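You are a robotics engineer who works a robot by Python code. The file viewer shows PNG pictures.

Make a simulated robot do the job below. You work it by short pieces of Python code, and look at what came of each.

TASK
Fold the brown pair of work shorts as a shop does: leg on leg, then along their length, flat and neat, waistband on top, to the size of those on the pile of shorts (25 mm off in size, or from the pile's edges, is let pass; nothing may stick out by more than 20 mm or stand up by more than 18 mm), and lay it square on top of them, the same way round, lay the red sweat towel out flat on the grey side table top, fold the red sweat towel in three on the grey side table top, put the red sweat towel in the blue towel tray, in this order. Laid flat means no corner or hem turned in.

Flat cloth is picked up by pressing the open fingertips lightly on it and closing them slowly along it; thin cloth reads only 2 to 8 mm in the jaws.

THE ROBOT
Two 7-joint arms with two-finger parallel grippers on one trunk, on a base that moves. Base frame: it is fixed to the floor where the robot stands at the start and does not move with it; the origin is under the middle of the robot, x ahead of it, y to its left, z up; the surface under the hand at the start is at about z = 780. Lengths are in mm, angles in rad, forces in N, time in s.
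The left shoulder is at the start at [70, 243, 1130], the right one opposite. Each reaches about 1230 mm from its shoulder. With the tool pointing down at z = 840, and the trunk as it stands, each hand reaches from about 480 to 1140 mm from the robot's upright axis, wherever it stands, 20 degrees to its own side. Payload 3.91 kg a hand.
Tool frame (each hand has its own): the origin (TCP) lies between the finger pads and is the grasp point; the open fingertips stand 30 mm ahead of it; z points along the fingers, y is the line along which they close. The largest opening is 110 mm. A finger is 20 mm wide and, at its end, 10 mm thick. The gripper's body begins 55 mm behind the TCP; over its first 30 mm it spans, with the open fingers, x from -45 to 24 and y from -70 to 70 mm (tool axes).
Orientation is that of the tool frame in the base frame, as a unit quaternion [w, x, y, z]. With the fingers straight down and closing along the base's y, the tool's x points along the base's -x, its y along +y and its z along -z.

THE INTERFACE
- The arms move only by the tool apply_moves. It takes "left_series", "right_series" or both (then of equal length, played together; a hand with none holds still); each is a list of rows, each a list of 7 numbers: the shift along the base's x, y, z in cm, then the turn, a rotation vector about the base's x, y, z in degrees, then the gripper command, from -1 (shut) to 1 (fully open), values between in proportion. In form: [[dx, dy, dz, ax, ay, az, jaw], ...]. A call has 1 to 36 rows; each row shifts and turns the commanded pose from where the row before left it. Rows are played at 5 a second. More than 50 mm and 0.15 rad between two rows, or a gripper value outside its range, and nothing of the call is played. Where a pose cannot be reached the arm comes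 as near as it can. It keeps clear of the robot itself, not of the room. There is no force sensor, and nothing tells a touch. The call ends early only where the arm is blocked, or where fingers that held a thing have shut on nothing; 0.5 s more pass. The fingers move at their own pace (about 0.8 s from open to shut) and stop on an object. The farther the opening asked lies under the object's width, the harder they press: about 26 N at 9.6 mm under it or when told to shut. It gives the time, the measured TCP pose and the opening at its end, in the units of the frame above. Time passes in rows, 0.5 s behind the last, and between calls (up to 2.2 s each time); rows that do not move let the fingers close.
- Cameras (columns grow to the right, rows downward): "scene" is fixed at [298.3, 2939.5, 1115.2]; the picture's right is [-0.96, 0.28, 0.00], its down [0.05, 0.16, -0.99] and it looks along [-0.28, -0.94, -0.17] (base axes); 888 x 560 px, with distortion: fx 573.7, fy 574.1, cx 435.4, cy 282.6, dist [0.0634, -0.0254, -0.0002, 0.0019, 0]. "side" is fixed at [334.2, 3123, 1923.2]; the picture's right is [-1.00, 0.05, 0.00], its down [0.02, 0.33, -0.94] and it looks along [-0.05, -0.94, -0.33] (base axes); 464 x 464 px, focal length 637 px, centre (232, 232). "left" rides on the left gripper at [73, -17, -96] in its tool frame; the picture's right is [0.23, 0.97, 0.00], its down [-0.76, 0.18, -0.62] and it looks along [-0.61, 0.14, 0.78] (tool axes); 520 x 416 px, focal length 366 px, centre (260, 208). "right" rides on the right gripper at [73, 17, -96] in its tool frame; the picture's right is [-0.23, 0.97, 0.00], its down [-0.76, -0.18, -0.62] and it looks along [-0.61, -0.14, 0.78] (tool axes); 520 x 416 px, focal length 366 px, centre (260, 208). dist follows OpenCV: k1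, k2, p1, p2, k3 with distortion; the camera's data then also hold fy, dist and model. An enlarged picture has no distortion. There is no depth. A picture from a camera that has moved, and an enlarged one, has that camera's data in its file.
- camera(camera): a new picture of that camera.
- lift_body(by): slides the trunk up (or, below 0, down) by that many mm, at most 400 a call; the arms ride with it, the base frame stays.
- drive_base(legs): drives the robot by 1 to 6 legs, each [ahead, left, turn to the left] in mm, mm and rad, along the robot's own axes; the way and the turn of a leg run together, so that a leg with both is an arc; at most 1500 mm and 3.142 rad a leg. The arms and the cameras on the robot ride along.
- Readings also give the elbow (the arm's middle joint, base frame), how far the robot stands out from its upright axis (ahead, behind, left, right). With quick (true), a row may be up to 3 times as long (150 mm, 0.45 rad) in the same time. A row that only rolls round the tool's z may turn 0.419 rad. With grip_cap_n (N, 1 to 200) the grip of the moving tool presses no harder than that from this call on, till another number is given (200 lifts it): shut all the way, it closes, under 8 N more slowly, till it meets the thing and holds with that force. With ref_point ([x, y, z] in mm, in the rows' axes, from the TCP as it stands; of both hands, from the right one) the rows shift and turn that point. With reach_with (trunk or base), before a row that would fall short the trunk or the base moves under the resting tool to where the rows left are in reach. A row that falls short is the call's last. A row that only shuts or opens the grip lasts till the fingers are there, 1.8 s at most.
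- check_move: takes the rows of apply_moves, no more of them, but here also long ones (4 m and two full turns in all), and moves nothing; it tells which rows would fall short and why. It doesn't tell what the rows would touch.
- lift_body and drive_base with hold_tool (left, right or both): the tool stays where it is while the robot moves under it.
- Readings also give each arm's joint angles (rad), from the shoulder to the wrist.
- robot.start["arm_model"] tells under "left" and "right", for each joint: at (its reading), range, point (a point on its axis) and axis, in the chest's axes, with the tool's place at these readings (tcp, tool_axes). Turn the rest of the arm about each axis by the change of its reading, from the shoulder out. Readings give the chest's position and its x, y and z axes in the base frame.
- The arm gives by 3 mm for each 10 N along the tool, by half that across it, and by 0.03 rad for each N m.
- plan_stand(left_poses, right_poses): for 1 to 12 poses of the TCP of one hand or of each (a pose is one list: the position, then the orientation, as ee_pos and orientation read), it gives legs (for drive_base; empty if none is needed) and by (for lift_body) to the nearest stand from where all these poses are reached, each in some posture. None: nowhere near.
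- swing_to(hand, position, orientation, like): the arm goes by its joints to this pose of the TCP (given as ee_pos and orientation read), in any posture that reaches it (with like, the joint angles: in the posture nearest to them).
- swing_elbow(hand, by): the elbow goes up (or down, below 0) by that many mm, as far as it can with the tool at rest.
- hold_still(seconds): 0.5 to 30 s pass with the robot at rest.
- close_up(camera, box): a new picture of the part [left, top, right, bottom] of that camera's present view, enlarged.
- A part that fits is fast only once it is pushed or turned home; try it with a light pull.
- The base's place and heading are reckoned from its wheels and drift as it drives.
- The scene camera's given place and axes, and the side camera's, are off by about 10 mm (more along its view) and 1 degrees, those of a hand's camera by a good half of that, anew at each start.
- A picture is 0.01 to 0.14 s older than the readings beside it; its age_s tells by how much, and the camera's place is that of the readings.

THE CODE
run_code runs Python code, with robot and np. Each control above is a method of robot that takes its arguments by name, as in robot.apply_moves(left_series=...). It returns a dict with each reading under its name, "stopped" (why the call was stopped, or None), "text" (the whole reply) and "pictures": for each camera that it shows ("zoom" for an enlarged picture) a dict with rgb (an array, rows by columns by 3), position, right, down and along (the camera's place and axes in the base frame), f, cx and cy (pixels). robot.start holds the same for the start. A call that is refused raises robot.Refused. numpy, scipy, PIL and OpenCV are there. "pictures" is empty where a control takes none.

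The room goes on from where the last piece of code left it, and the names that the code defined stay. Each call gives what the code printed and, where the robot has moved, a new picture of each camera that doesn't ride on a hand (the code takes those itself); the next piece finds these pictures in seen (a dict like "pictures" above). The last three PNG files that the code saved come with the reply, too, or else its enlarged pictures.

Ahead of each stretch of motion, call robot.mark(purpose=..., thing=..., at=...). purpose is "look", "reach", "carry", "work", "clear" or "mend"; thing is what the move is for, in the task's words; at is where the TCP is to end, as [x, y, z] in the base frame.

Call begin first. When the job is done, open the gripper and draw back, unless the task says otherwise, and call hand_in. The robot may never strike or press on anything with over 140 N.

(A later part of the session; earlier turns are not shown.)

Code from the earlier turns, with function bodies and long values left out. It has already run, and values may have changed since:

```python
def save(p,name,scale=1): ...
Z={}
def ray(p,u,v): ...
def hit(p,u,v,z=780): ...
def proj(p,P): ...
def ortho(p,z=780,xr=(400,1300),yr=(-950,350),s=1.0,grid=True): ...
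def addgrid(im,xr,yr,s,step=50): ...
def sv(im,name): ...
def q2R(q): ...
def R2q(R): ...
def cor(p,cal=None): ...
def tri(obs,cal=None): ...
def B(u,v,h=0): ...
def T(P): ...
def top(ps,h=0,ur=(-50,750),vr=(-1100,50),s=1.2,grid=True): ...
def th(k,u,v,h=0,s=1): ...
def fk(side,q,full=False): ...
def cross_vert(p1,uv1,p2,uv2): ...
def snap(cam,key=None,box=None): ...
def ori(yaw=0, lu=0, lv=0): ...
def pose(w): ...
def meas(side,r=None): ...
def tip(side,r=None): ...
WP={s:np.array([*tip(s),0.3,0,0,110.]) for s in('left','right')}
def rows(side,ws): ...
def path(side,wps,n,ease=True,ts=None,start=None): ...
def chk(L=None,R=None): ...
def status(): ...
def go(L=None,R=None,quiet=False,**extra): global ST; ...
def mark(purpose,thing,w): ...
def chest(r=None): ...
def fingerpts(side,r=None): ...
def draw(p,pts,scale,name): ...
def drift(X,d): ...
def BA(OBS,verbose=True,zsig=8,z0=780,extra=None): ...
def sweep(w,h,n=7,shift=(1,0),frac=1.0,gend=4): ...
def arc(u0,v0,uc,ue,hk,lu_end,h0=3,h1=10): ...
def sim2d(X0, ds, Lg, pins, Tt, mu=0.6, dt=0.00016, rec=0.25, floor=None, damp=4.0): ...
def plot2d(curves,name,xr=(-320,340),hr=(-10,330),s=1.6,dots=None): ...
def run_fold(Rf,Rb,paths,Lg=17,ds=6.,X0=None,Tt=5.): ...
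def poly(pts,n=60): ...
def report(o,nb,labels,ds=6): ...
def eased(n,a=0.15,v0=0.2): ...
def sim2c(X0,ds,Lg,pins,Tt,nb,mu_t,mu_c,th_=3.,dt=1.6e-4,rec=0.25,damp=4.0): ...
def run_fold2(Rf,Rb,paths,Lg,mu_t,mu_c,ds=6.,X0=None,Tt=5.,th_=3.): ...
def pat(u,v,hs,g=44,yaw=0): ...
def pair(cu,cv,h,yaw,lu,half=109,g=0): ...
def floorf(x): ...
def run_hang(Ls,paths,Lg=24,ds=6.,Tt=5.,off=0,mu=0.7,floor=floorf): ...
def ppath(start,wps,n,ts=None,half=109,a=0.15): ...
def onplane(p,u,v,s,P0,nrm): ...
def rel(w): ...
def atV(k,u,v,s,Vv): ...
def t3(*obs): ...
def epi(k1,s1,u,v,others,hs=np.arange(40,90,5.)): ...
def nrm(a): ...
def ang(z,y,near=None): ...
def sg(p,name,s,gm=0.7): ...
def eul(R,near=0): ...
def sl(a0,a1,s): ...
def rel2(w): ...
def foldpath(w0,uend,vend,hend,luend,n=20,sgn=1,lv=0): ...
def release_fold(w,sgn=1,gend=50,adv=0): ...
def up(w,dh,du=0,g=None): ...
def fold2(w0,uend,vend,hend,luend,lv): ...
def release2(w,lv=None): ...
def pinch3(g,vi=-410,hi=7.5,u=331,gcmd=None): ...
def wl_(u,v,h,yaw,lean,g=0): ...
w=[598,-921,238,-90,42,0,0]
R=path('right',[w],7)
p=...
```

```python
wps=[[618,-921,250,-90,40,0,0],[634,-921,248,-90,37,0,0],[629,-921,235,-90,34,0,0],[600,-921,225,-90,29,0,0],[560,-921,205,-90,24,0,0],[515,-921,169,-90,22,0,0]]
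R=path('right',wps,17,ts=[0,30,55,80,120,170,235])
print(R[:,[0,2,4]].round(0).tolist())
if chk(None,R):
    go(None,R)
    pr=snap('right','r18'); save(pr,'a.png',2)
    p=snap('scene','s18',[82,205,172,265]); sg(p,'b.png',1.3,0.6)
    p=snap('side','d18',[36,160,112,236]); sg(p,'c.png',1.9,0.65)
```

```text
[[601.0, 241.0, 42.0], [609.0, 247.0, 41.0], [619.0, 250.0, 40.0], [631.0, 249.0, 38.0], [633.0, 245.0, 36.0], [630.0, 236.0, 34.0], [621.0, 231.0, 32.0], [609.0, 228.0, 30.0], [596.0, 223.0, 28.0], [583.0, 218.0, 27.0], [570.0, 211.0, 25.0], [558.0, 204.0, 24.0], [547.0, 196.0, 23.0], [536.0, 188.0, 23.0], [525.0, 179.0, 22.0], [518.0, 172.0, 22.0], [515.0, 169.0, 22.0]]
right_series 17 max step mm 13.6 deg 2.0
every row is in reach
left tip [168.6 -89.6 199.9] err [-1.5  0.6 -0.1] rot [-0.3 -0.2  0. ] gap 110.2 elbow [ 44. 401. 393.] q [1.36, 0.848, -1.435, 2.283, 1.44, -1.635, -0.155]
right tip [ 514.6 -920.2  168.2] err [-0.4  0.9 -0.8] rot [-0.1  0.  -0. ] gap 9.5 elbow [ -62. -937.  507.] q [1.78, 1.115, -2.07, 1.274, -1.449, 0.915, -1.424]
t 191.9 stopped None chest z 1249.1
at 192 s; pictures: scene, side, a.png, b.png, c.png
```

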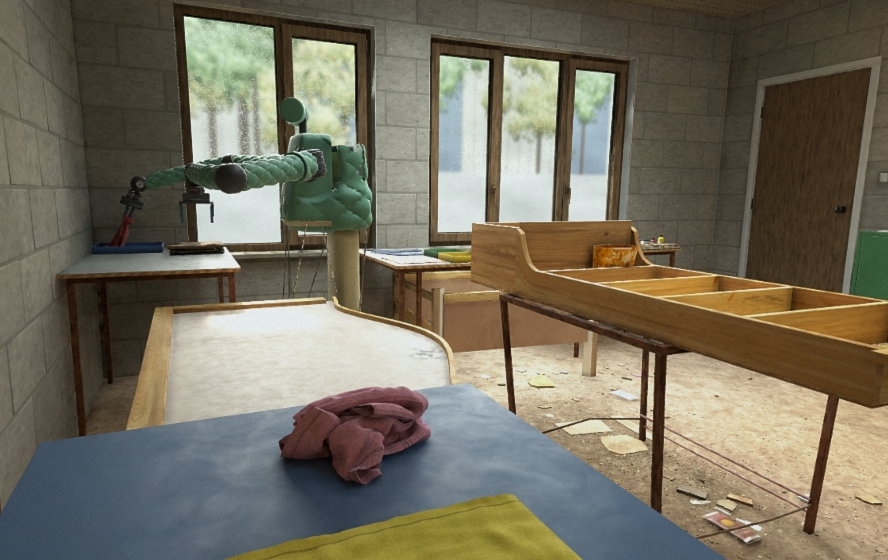

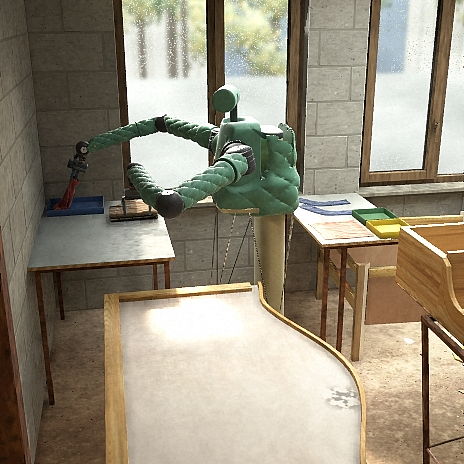

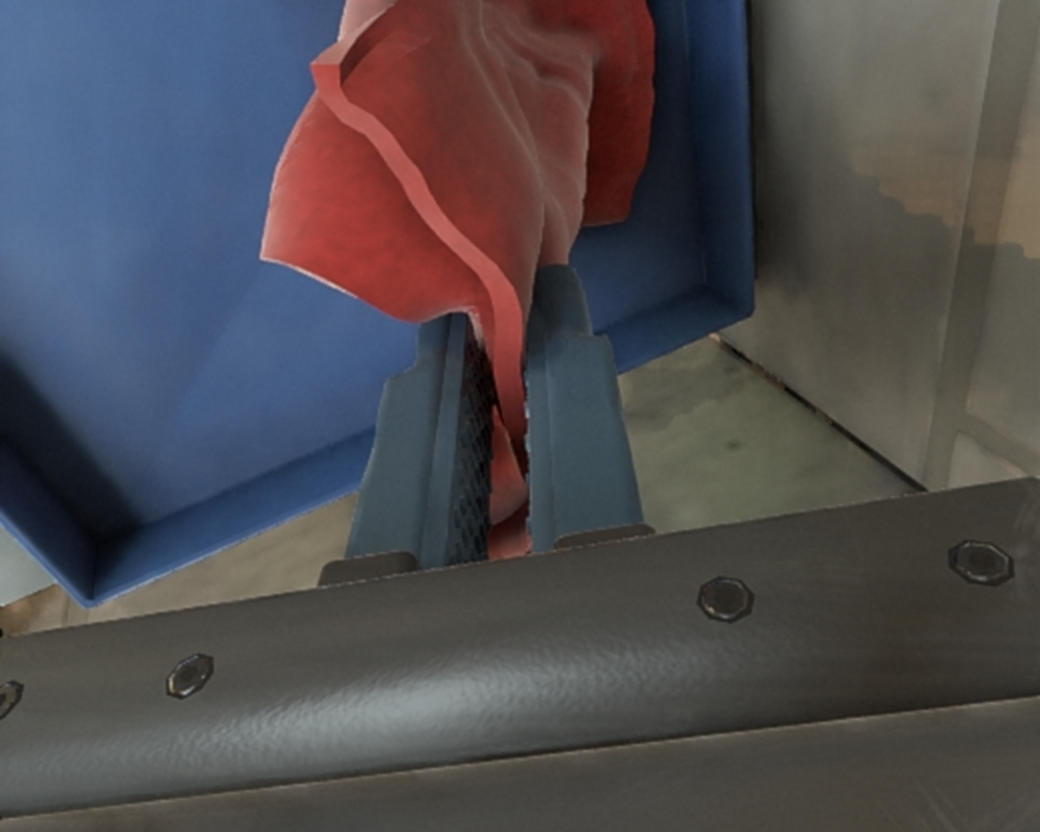

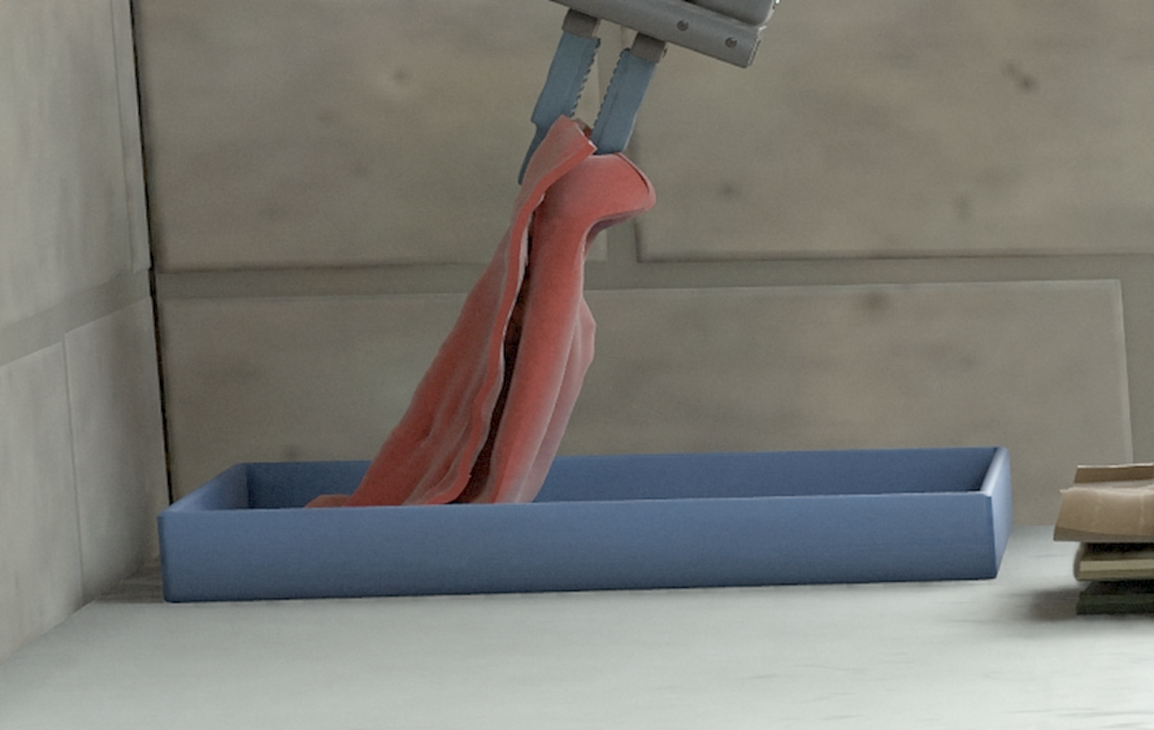

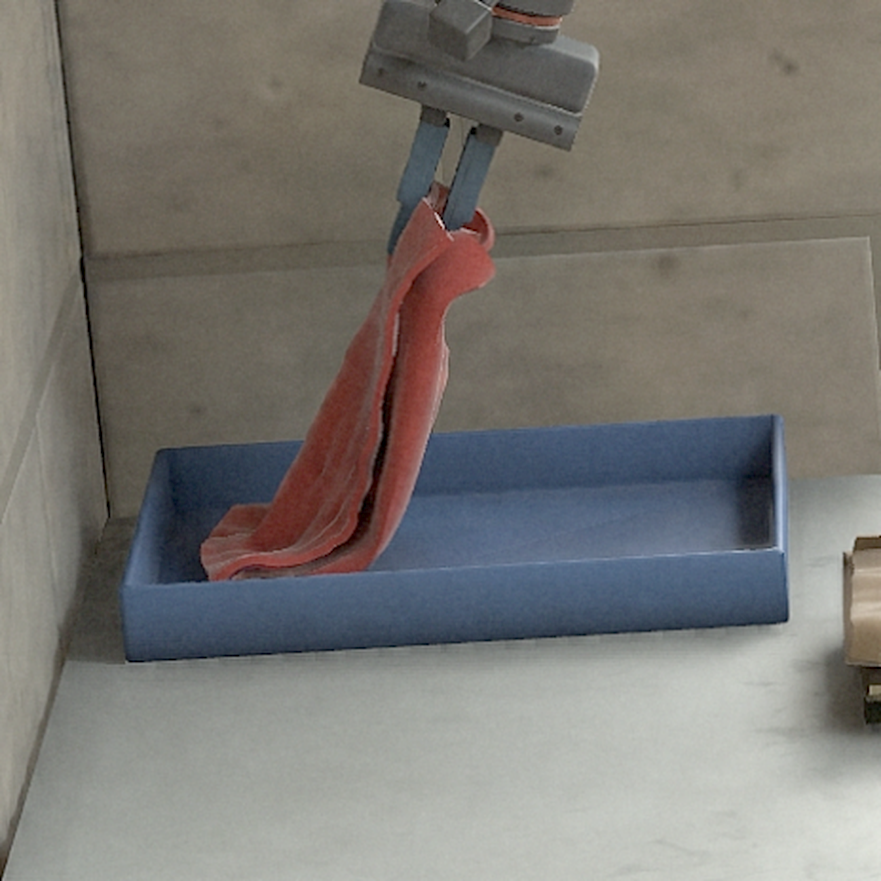

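```python
sv(top([Z['r18']],20,(300,720),(-1100,-740),2),'a.png')
print(th('r18',627,222,20,2),th('r18',655,50,25,2),th('d18',232,505,22,1.9),th('d18',201,546,25,1.9),th('d18',232,578,20,1.9))
print(t3(('r18',2,627,222),('d18',1.9,232,505)))
for k,(u,v) in dict(a=(752,315),b=(92,603)).items(): print(th('r18',u,v,39,2))
for k,(u,v) in dict(a=(707,288),b=(95,540)).items(): print(th('r18',u,v,4.5,2))
```

```text
[ 612.8 -986.7   20. ] [ 632.8 -920.9   25. ] [ 627.7 -995.    22. ] [ 637.7 -911.2   25. ] [ 619.7 -866.6   20. ]
[ 620.6 -988.4   20.6]
[  661.4 -1048.     39. ]
[  343.7 -1044.7    39. ]
[  658.9 -1047.      4.5]
[  344.8 -1040.1     4.5]
at 192 s; pictures: a.png
```

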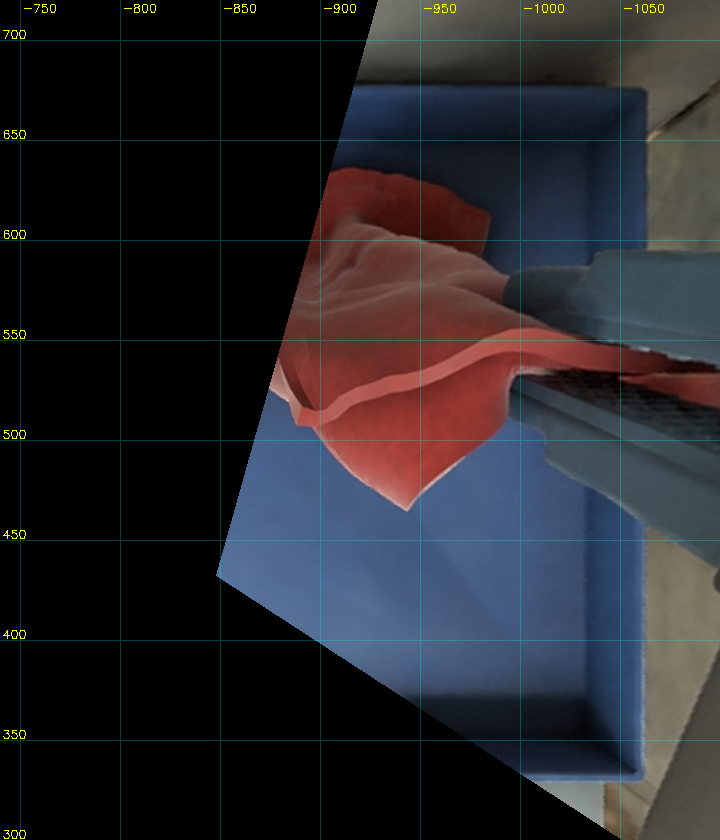

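```python
wps=[[470,-921,117,-90,22,0,0],[434,-921,66,-90,22,0,0],[408,-921,27,-90,22,0,0]]
R=path('right',wps,12)
if chk(None,R):
    go(None,R)
    pr=snap('right','r19'); save(pr,'a.png',2)
    p=snap('scene','s19',[88,205,178,265]); sg(p,'b.png',1.3,0.6)
    p=snap('side','d19',[40,165,116,241]); sg(p,'c.png',1.9,0.65)
```

```text
right_series 12 max step mm 17.9 deg 0.0
every row is in reach
left tip [168.6 -89.9 200.2] err [-1.5  0.3  0.2] rot [-0.3 -0.2  0. ] gap 110.2 elbow [ 44. 400. 393.] q [1.358, 0.848, -1.435, 2.281, 1.44, -1.634, -0.157]
right tip [ 408.1 -920.8   26.4] err [ 0.1  0.2 -0.6] rot [-0.1  0.  -0.2] gap 9.5 elbow [-126. -969.  466.] q [1.649, 1.25, -2.129, 1.47, -1.614, 0.712, -1.292]
t 195.1 stopped None chest z 1249.9
at 195 s; pictures: scene, side, a.png, b.png, c.png
```

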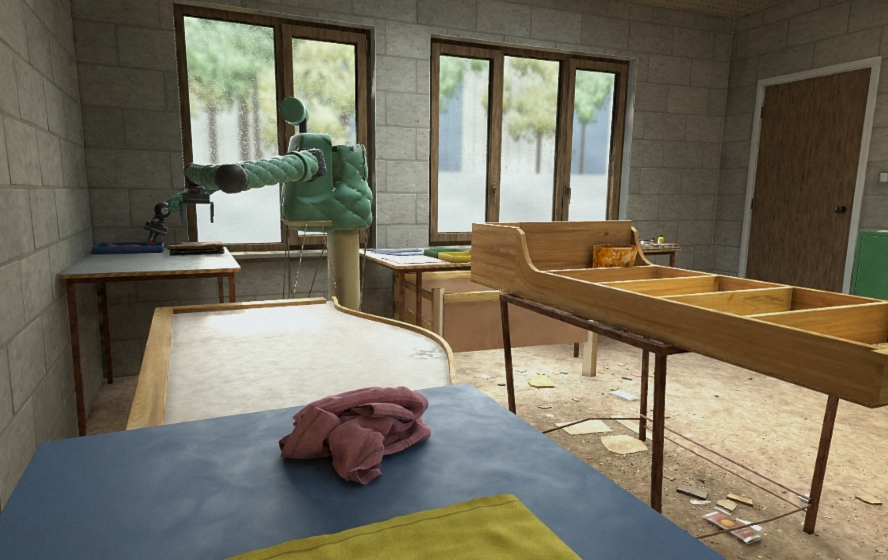

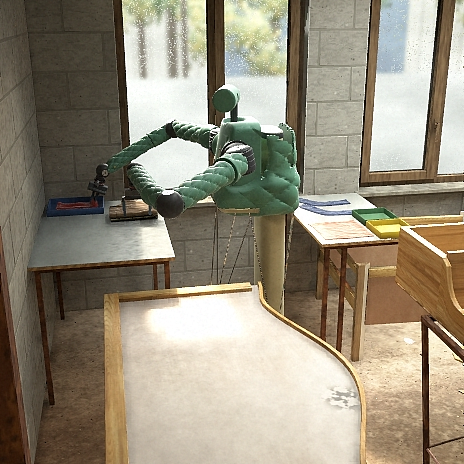

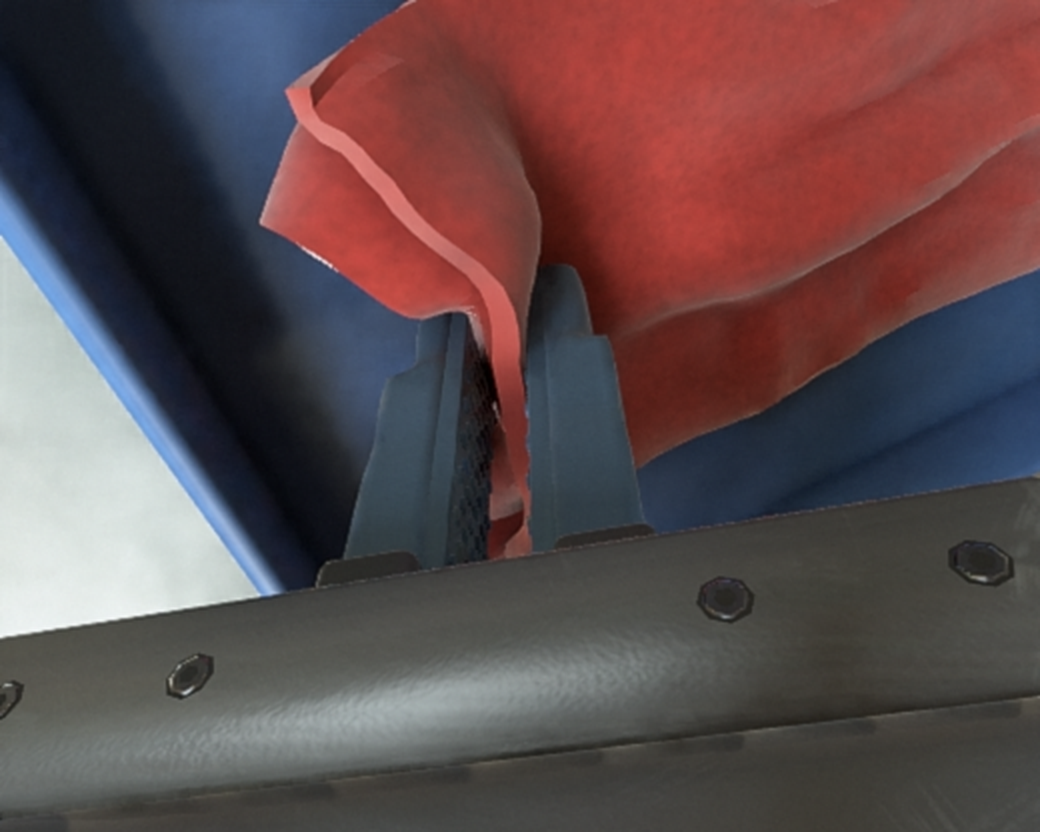

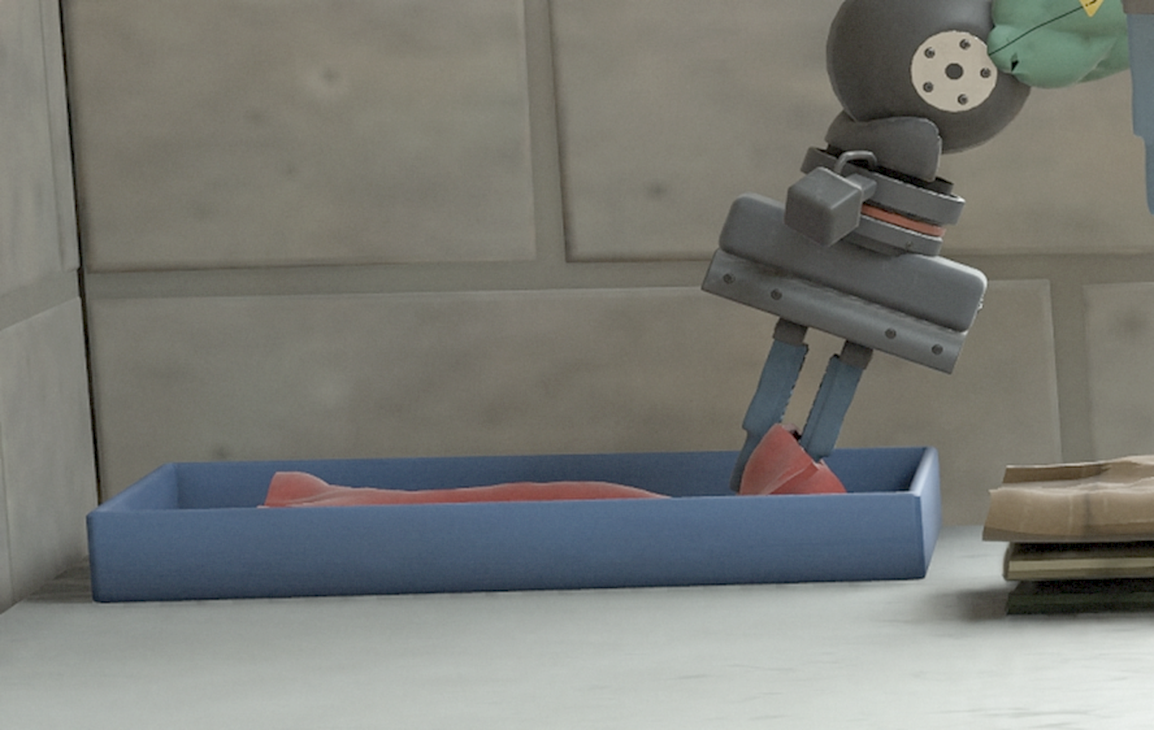

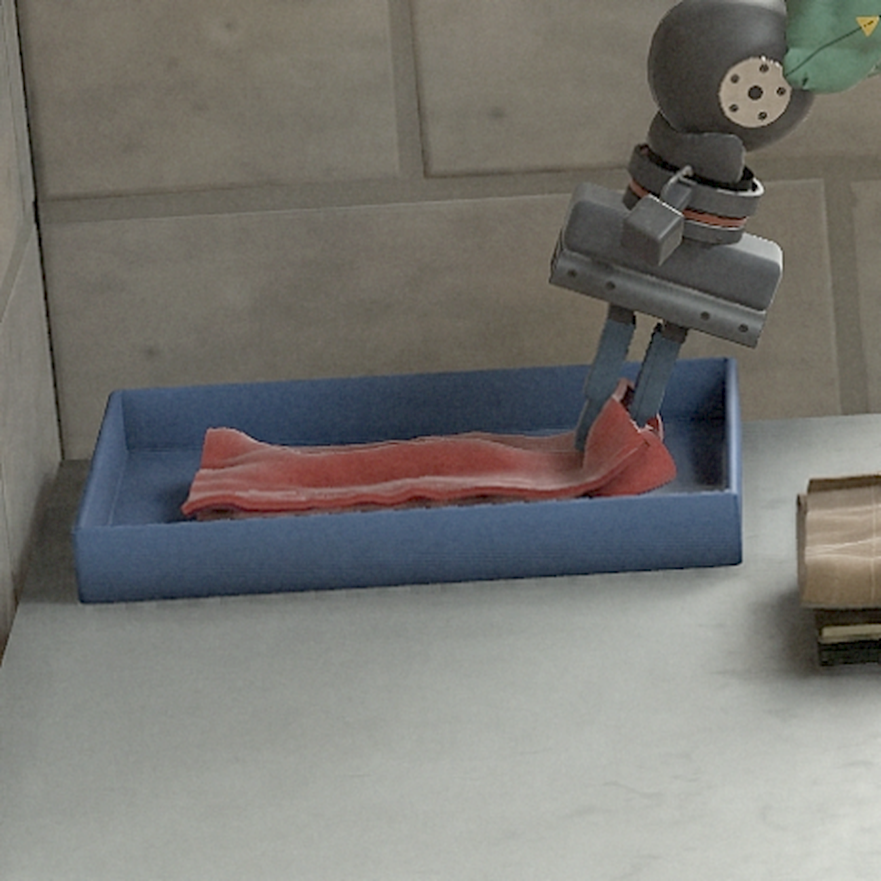

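```python
w=WP['right']; a=np.radians(22); ui=w[0]+4.8*np.cos(a); hi=w[2]+4.8*np.sin(a); R=[]
for lu,g,dh,du in((18,0,1.5,0),(14,20,4,0),(10,30,7,0),(7,38,13,0),(5,40,26,0),(3,42,46,-1)):
    a=np.radians(lu); ge=max(g,9.5); R.append([ui+du-ge/2*np.cos(a),-921,hi+dh-ge/2*np.sin(a),-90,lu,0,g])
wend=[455,-835,150,-90,0,0,70]
R2=path('right',[[400,-905,108,-90,1,0,50],wend],7,ease=False,ts=[0,0.25,1],start=R[-1])
R2[-2,:3]=R2[-2,:3]*0.5+R2[-1,:3]*0.5
R=np.vstack([R,R2]); print(R[:,[0,1,2,4,6]].round(0).tolist())
if chk(None,R):
    mark('clear','red sweat towel',wend); go(None,R)
    pr=snap('right','r20'); save(pr,'a.png',2)
    p=snap('scene','s20',[88,215,178,275]); sg(p,'b.png',1.3,0.6)
    p=snap('side','d20',[42,175,108,241]); sg(p,'c.png',2,0.65)
```

```text
[[408.0, -921.0, 29.0, 18.0, 0.0], [403.0, -921.0, 30.0, 14.0, 20.0], [398.0, -921.0, 33.0, 10.0, 30.0], [394.0, -921.0, 39.0, 7.0, 38.0], [393.0, -921.0, 53.0, 5.0, 40.0], [390.0, -921.0, 74.0, 3.0, 42.0], [395.0, -912.0, 96.0, 2.0, 47.0], [402.0, -902.0, 111.0, 1.0, 51.0], [410.0, -891.0, 123.0, 1.0, 55.0], [419.0, -879.0, 134.0, 0.0, 59.0], [429.0, -865.0, 142.0, 0.0, 63.0], [448.0, -843.0, 149.0, 0.0, 67.0], [455.0, -835.0, 150.0, 0.0, 70.0]]
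right_series 13 max step mm 30.1 deg 4.0
every row is in reach
left tip [168.4 -90.3 200.7] err [-1.7 -0.2  0.7] rot [-0.3 -0.2  0. ] gap 110.2 elbow [ 45. 400. 394.] q [1.361, 0.846, -1.435, 2.285, 1.442, -1.637, -0.152]
right tip [ 454.2 -834.7  149.2] err [-0.8  0.3 -0.8] rot [-0.1 -0.1 -0.2] gap 69.7 elbow [ -29. -915.  524.] q [1.819, 1.033, -2.138, 1.347, -1.368, 1.25, -1.318]
t 198.1 stopped None chest z 1249.4
at 198 s; pictures: scene, side, a.png, b.png, c.png
```

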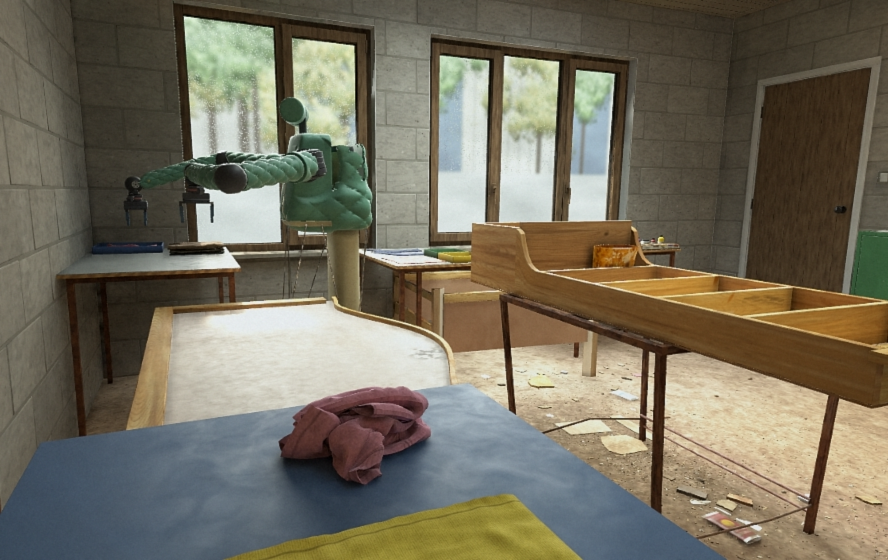

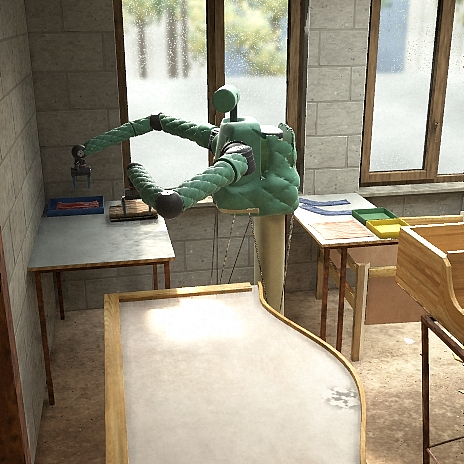

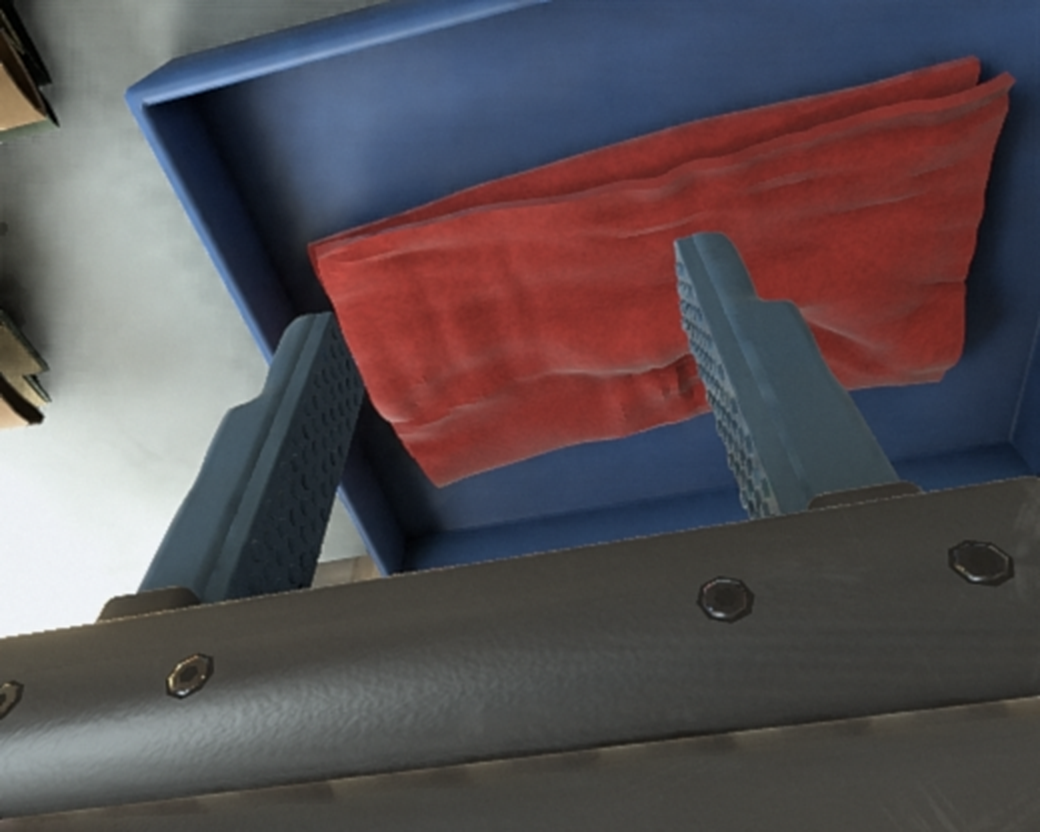

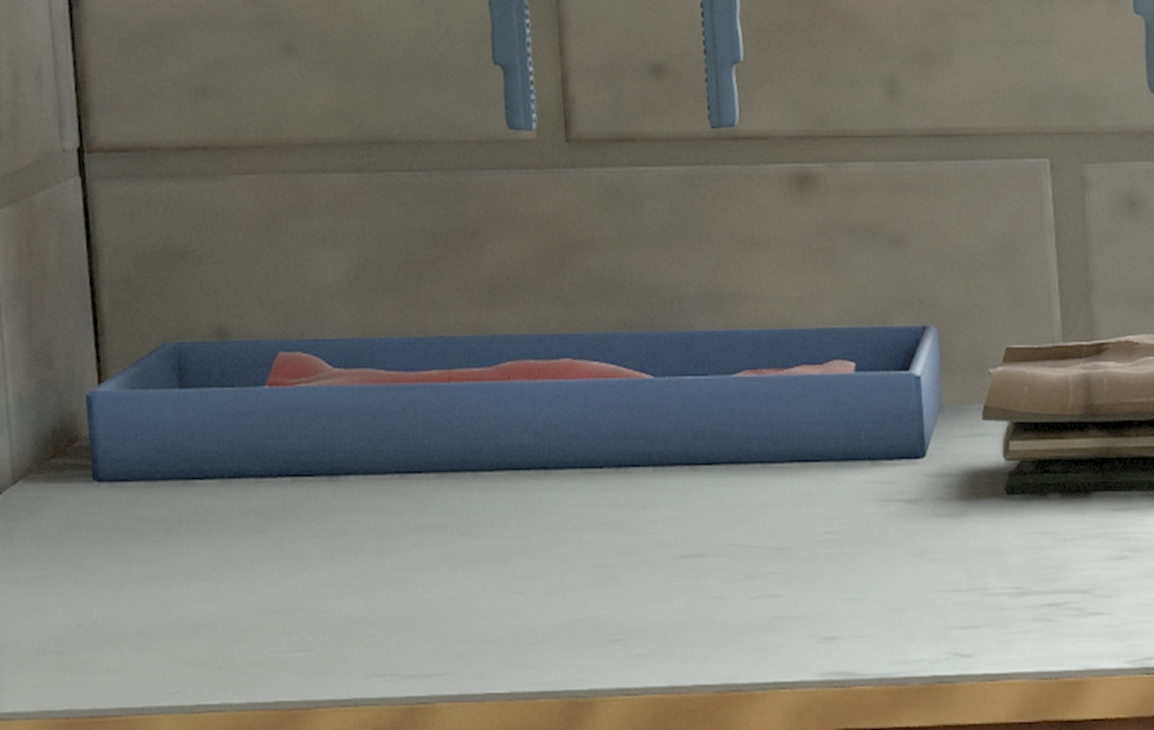

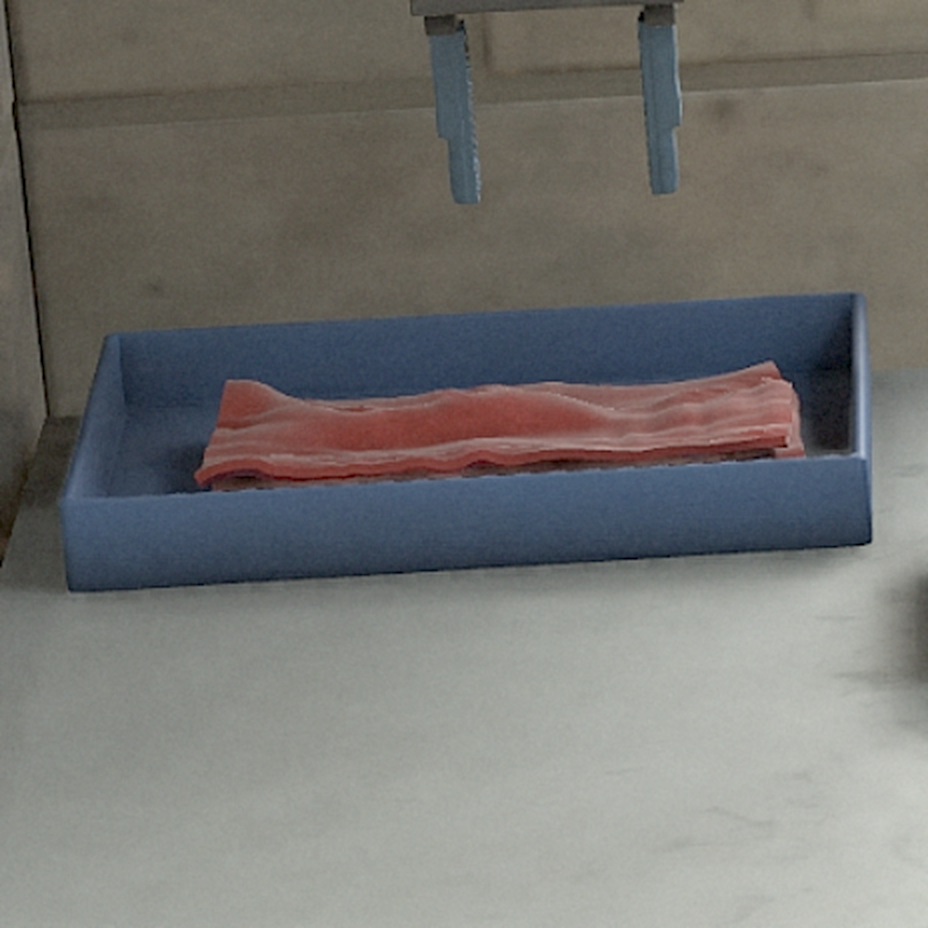

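```python
sv(top([Z['r20']],22,(320,690),(-1070,-770),2.4),'a.png')
p=snap('right','r20z',[130,10,520,260]); sg(p,'b.png',2.6*390/p['rgb'].shape[1],0.8)
print(p['rgb'].shape)
print('far corner bump',t3(('s20',1.3,279,352),('d20',2,227,380)),t3(('r20',2,963,355),('d20',2,227,380)))
print('mid bulge',t3(('s20',1.3,545,360),('d20',2,510,392)))
for Vv in(-920,-940,-960): print(Vv,atV('s20',545,360,1.3,Vv),atV('d20',510,392,2,Vv))
print('near end',t3(('s20',1.3,853,361),('d20',2,791,383)))
print('hem far corner',t3(('r20',2,1010,75),('d20',2,196,472)),'hem near corner',t3(('r20',2,315,247),('d20',2,788,438)))
print('crease2 near corner',t3(('r20',2,440,486),('d20',2,773,362)))
```

```text
(416, 520, 3)
far corner bump [ 610.9 -958.3   41.3] [ 609.4 -955.7   41.1]
mid bulge [ 495.1 -922.8   38.1]
-920 [ 499.7 -920.    37.8] [ 490.2 -920.    39.5]
-940 [ 501.3 -940.    36.1] [ 491.3 -940.    33.7]
-960 [ 502.8 -960.    34.4] [ 492.4 -960.    28. ]
near end [ 371.9 -931.4   32.8]
hem far corner [ 616.  -853.8   30.2] hem near corner [ 373.1 -857.8   29.7]
crease2 near corner [ 380.5 -989.6   25.9]
at 198 s; pictures: a.png, b.png
```

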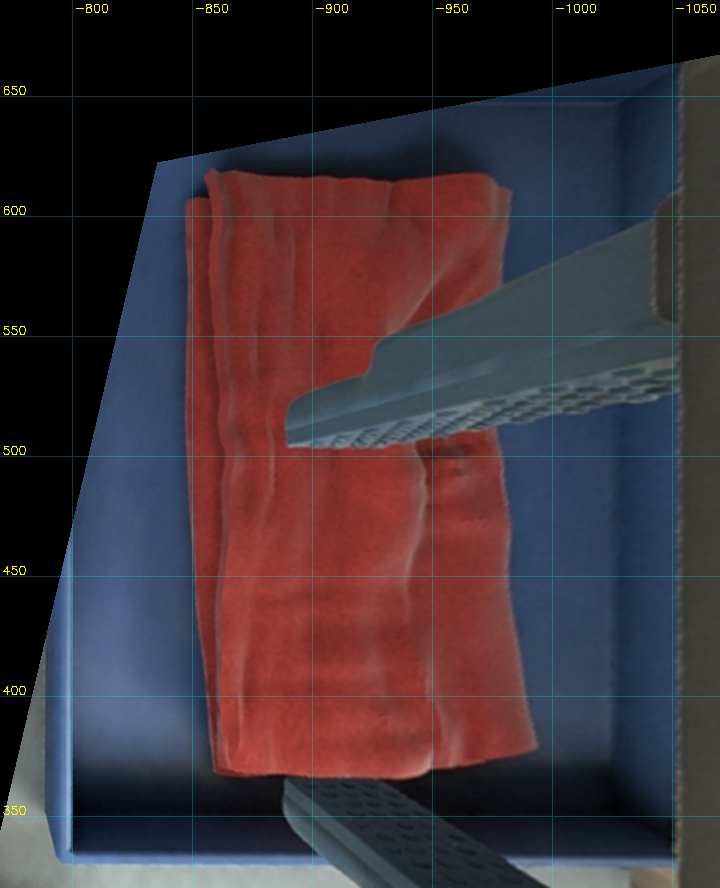

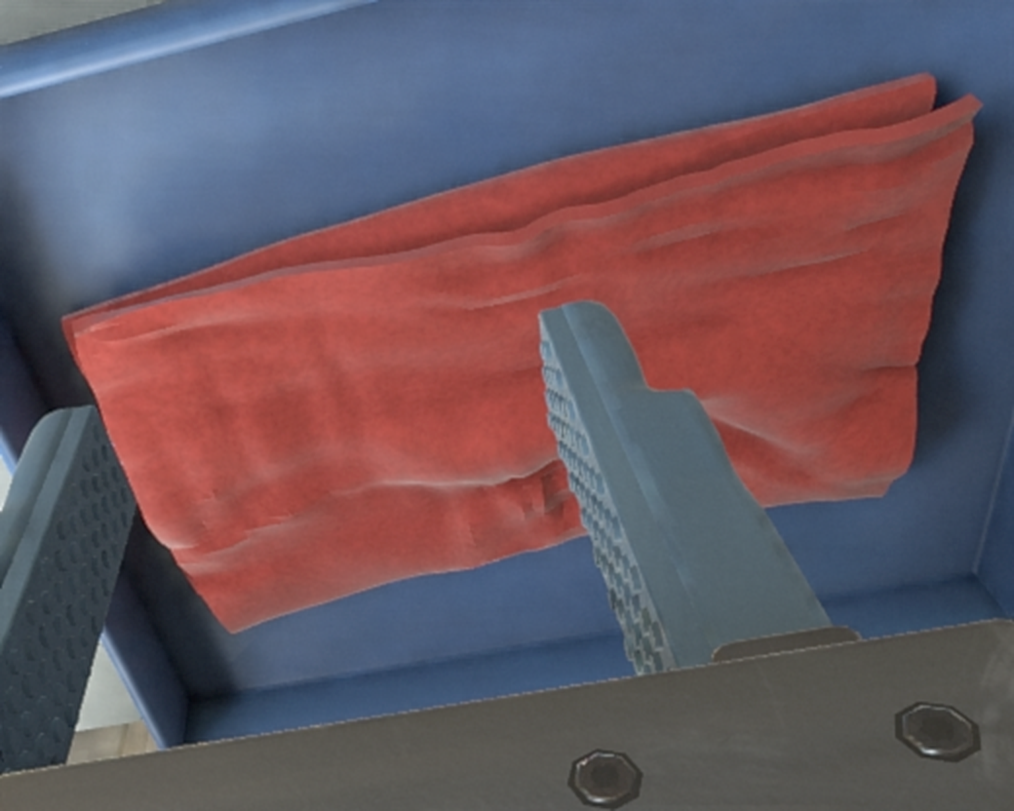

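```python
w=[544,-942,12.5,-105,0,0,110]
R=path('right',[[520,-915,95,-101,0,0,105],[544,-942,48,-105,0,0,110],w],13,ts=[0,110,175,250])
R=np.vstack([R,R[-1]])
if chk(None,R):
    mark('work','red sweat towel',w); go(None,R)
    pr=snap('right','r21'); save(pr,'a.png',2)
    p=snap('side','d21',[42,175,108,241]); sg(p,'c.png',2,0.65)
```

```text
right_series 14 max step mm 25.4 deg 2.5
every row is in reach
left tip [168.2 -89.5 200.3] err [-2.   0.7  0.3] rot [-0.2 -0.3  0. ] gap 110.2 elbow [ 45. 400. 393.] q [1.36, 0.846, -1.435, 2.283, 1.44, -1.635, -0.152]
right tip [ 544.1 -941.8   14.8] err [0.2 0.4 2.3] rot [-0.3  0.2 -0.2] gap 109.8 elbow [  79. -818.  410.] q [1.466, 0.77, -2.026, 0.634, -1.178, 1.197, -1.492]
t 201.0 stopped None chest z 1249.5
at 201 s; pictures: scene, side, a.png, c.png
```

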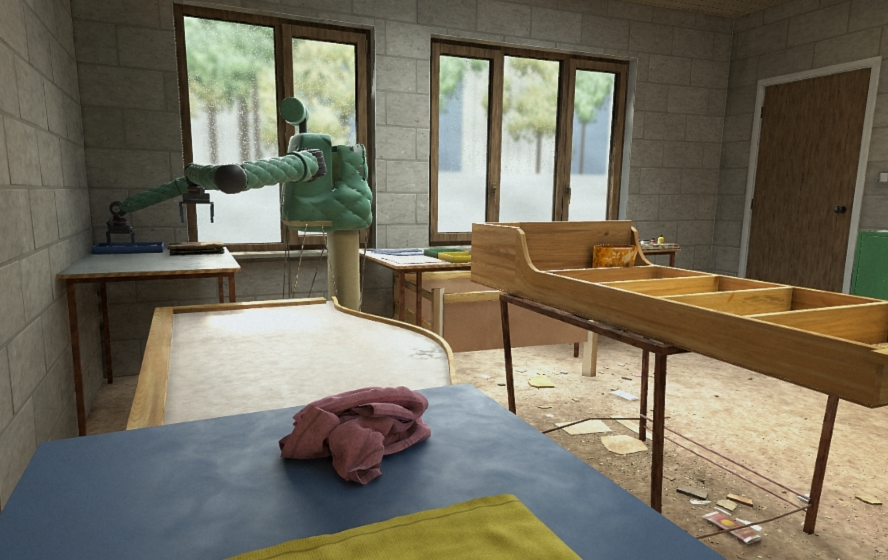

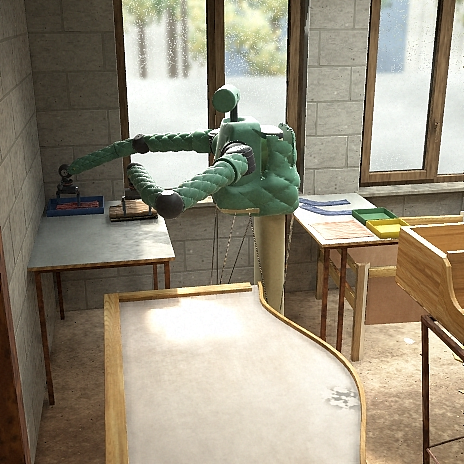

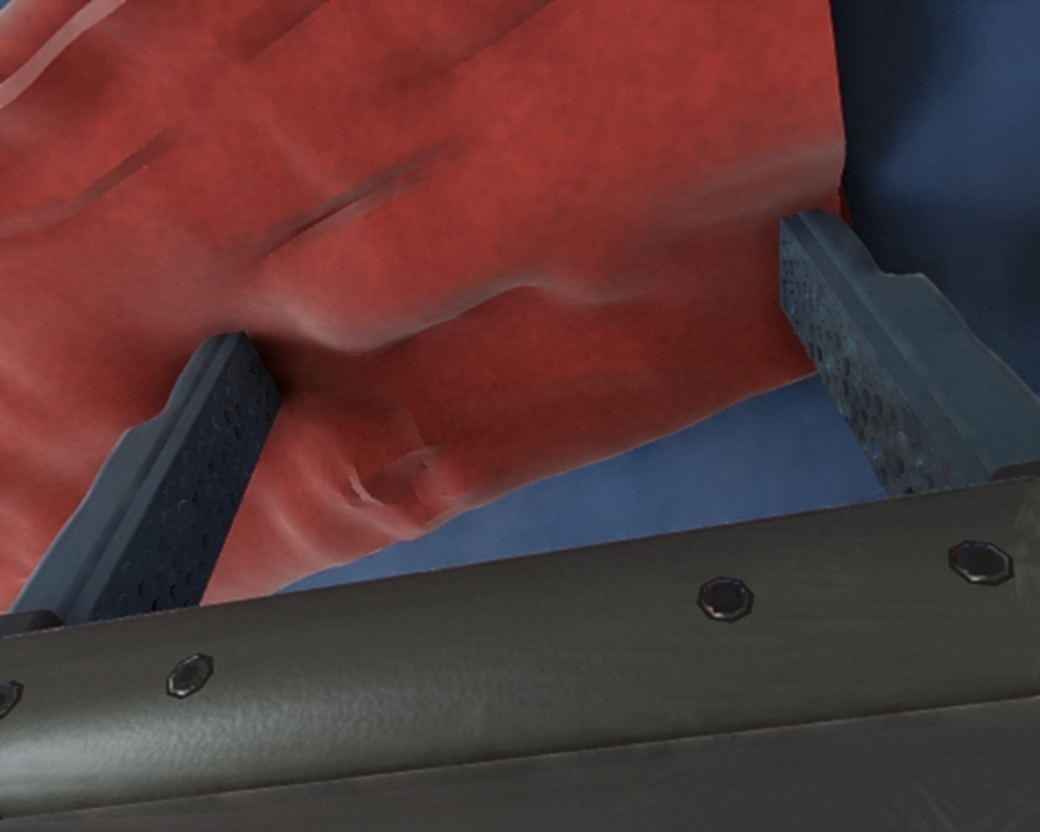

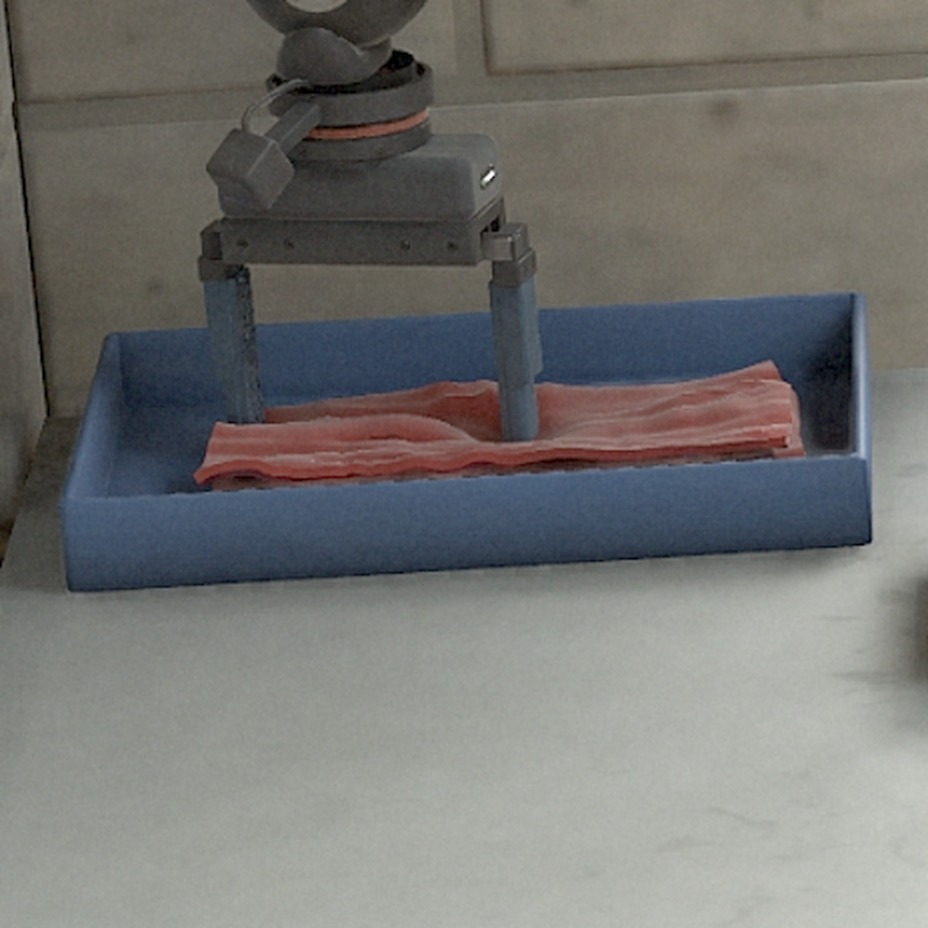

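```python
wend=[480,-800,190,-97,0,0,110]
R=path('right',[up(WP['right'],45),[525,-905,125,-102,0,0,110],wend],12,ts=[0,70,145,270])
if chk(None,R):
    mark('clear','red sweat towel',wend); go(None,R)
    pr=snap('right','r22'); save(pr,'a.png',2)
    p=snap('scene','s22',[88,215,178,275]); sg(p,'b.png',1.3,0.6)
    p=snap('side','d22',[42,175,108,241]); sg(p,'c.png',2,0.65)
```

```text
right_series 12 max step mm 32.0 deg 1.4
every row is in reach
left tip [168.7 -89.9 200.3] err [-1.4  0.3  0.3] rot [-0.3 -0.2  0. ] gap 110.2 elbow [ 45. 400. 394.] q [1.36, 0.846, -1.435, 2.283, 1.44, -1.635, -0.154]
right tip [ 479.9 -799.5  189.5] err [-0.1  0.7 -0.5] rot [-0.4  0.1 -0.2] gap 109.8 elbow [  -6. -896.  543.] q [1.854, 0.974, -2.128, 1.326, -1.344, 1.3, -1.161]
t 204.1 stopped None chest z 1249.8
at 204 s; pictures: scene, side, a.png, b.png, c.png
```

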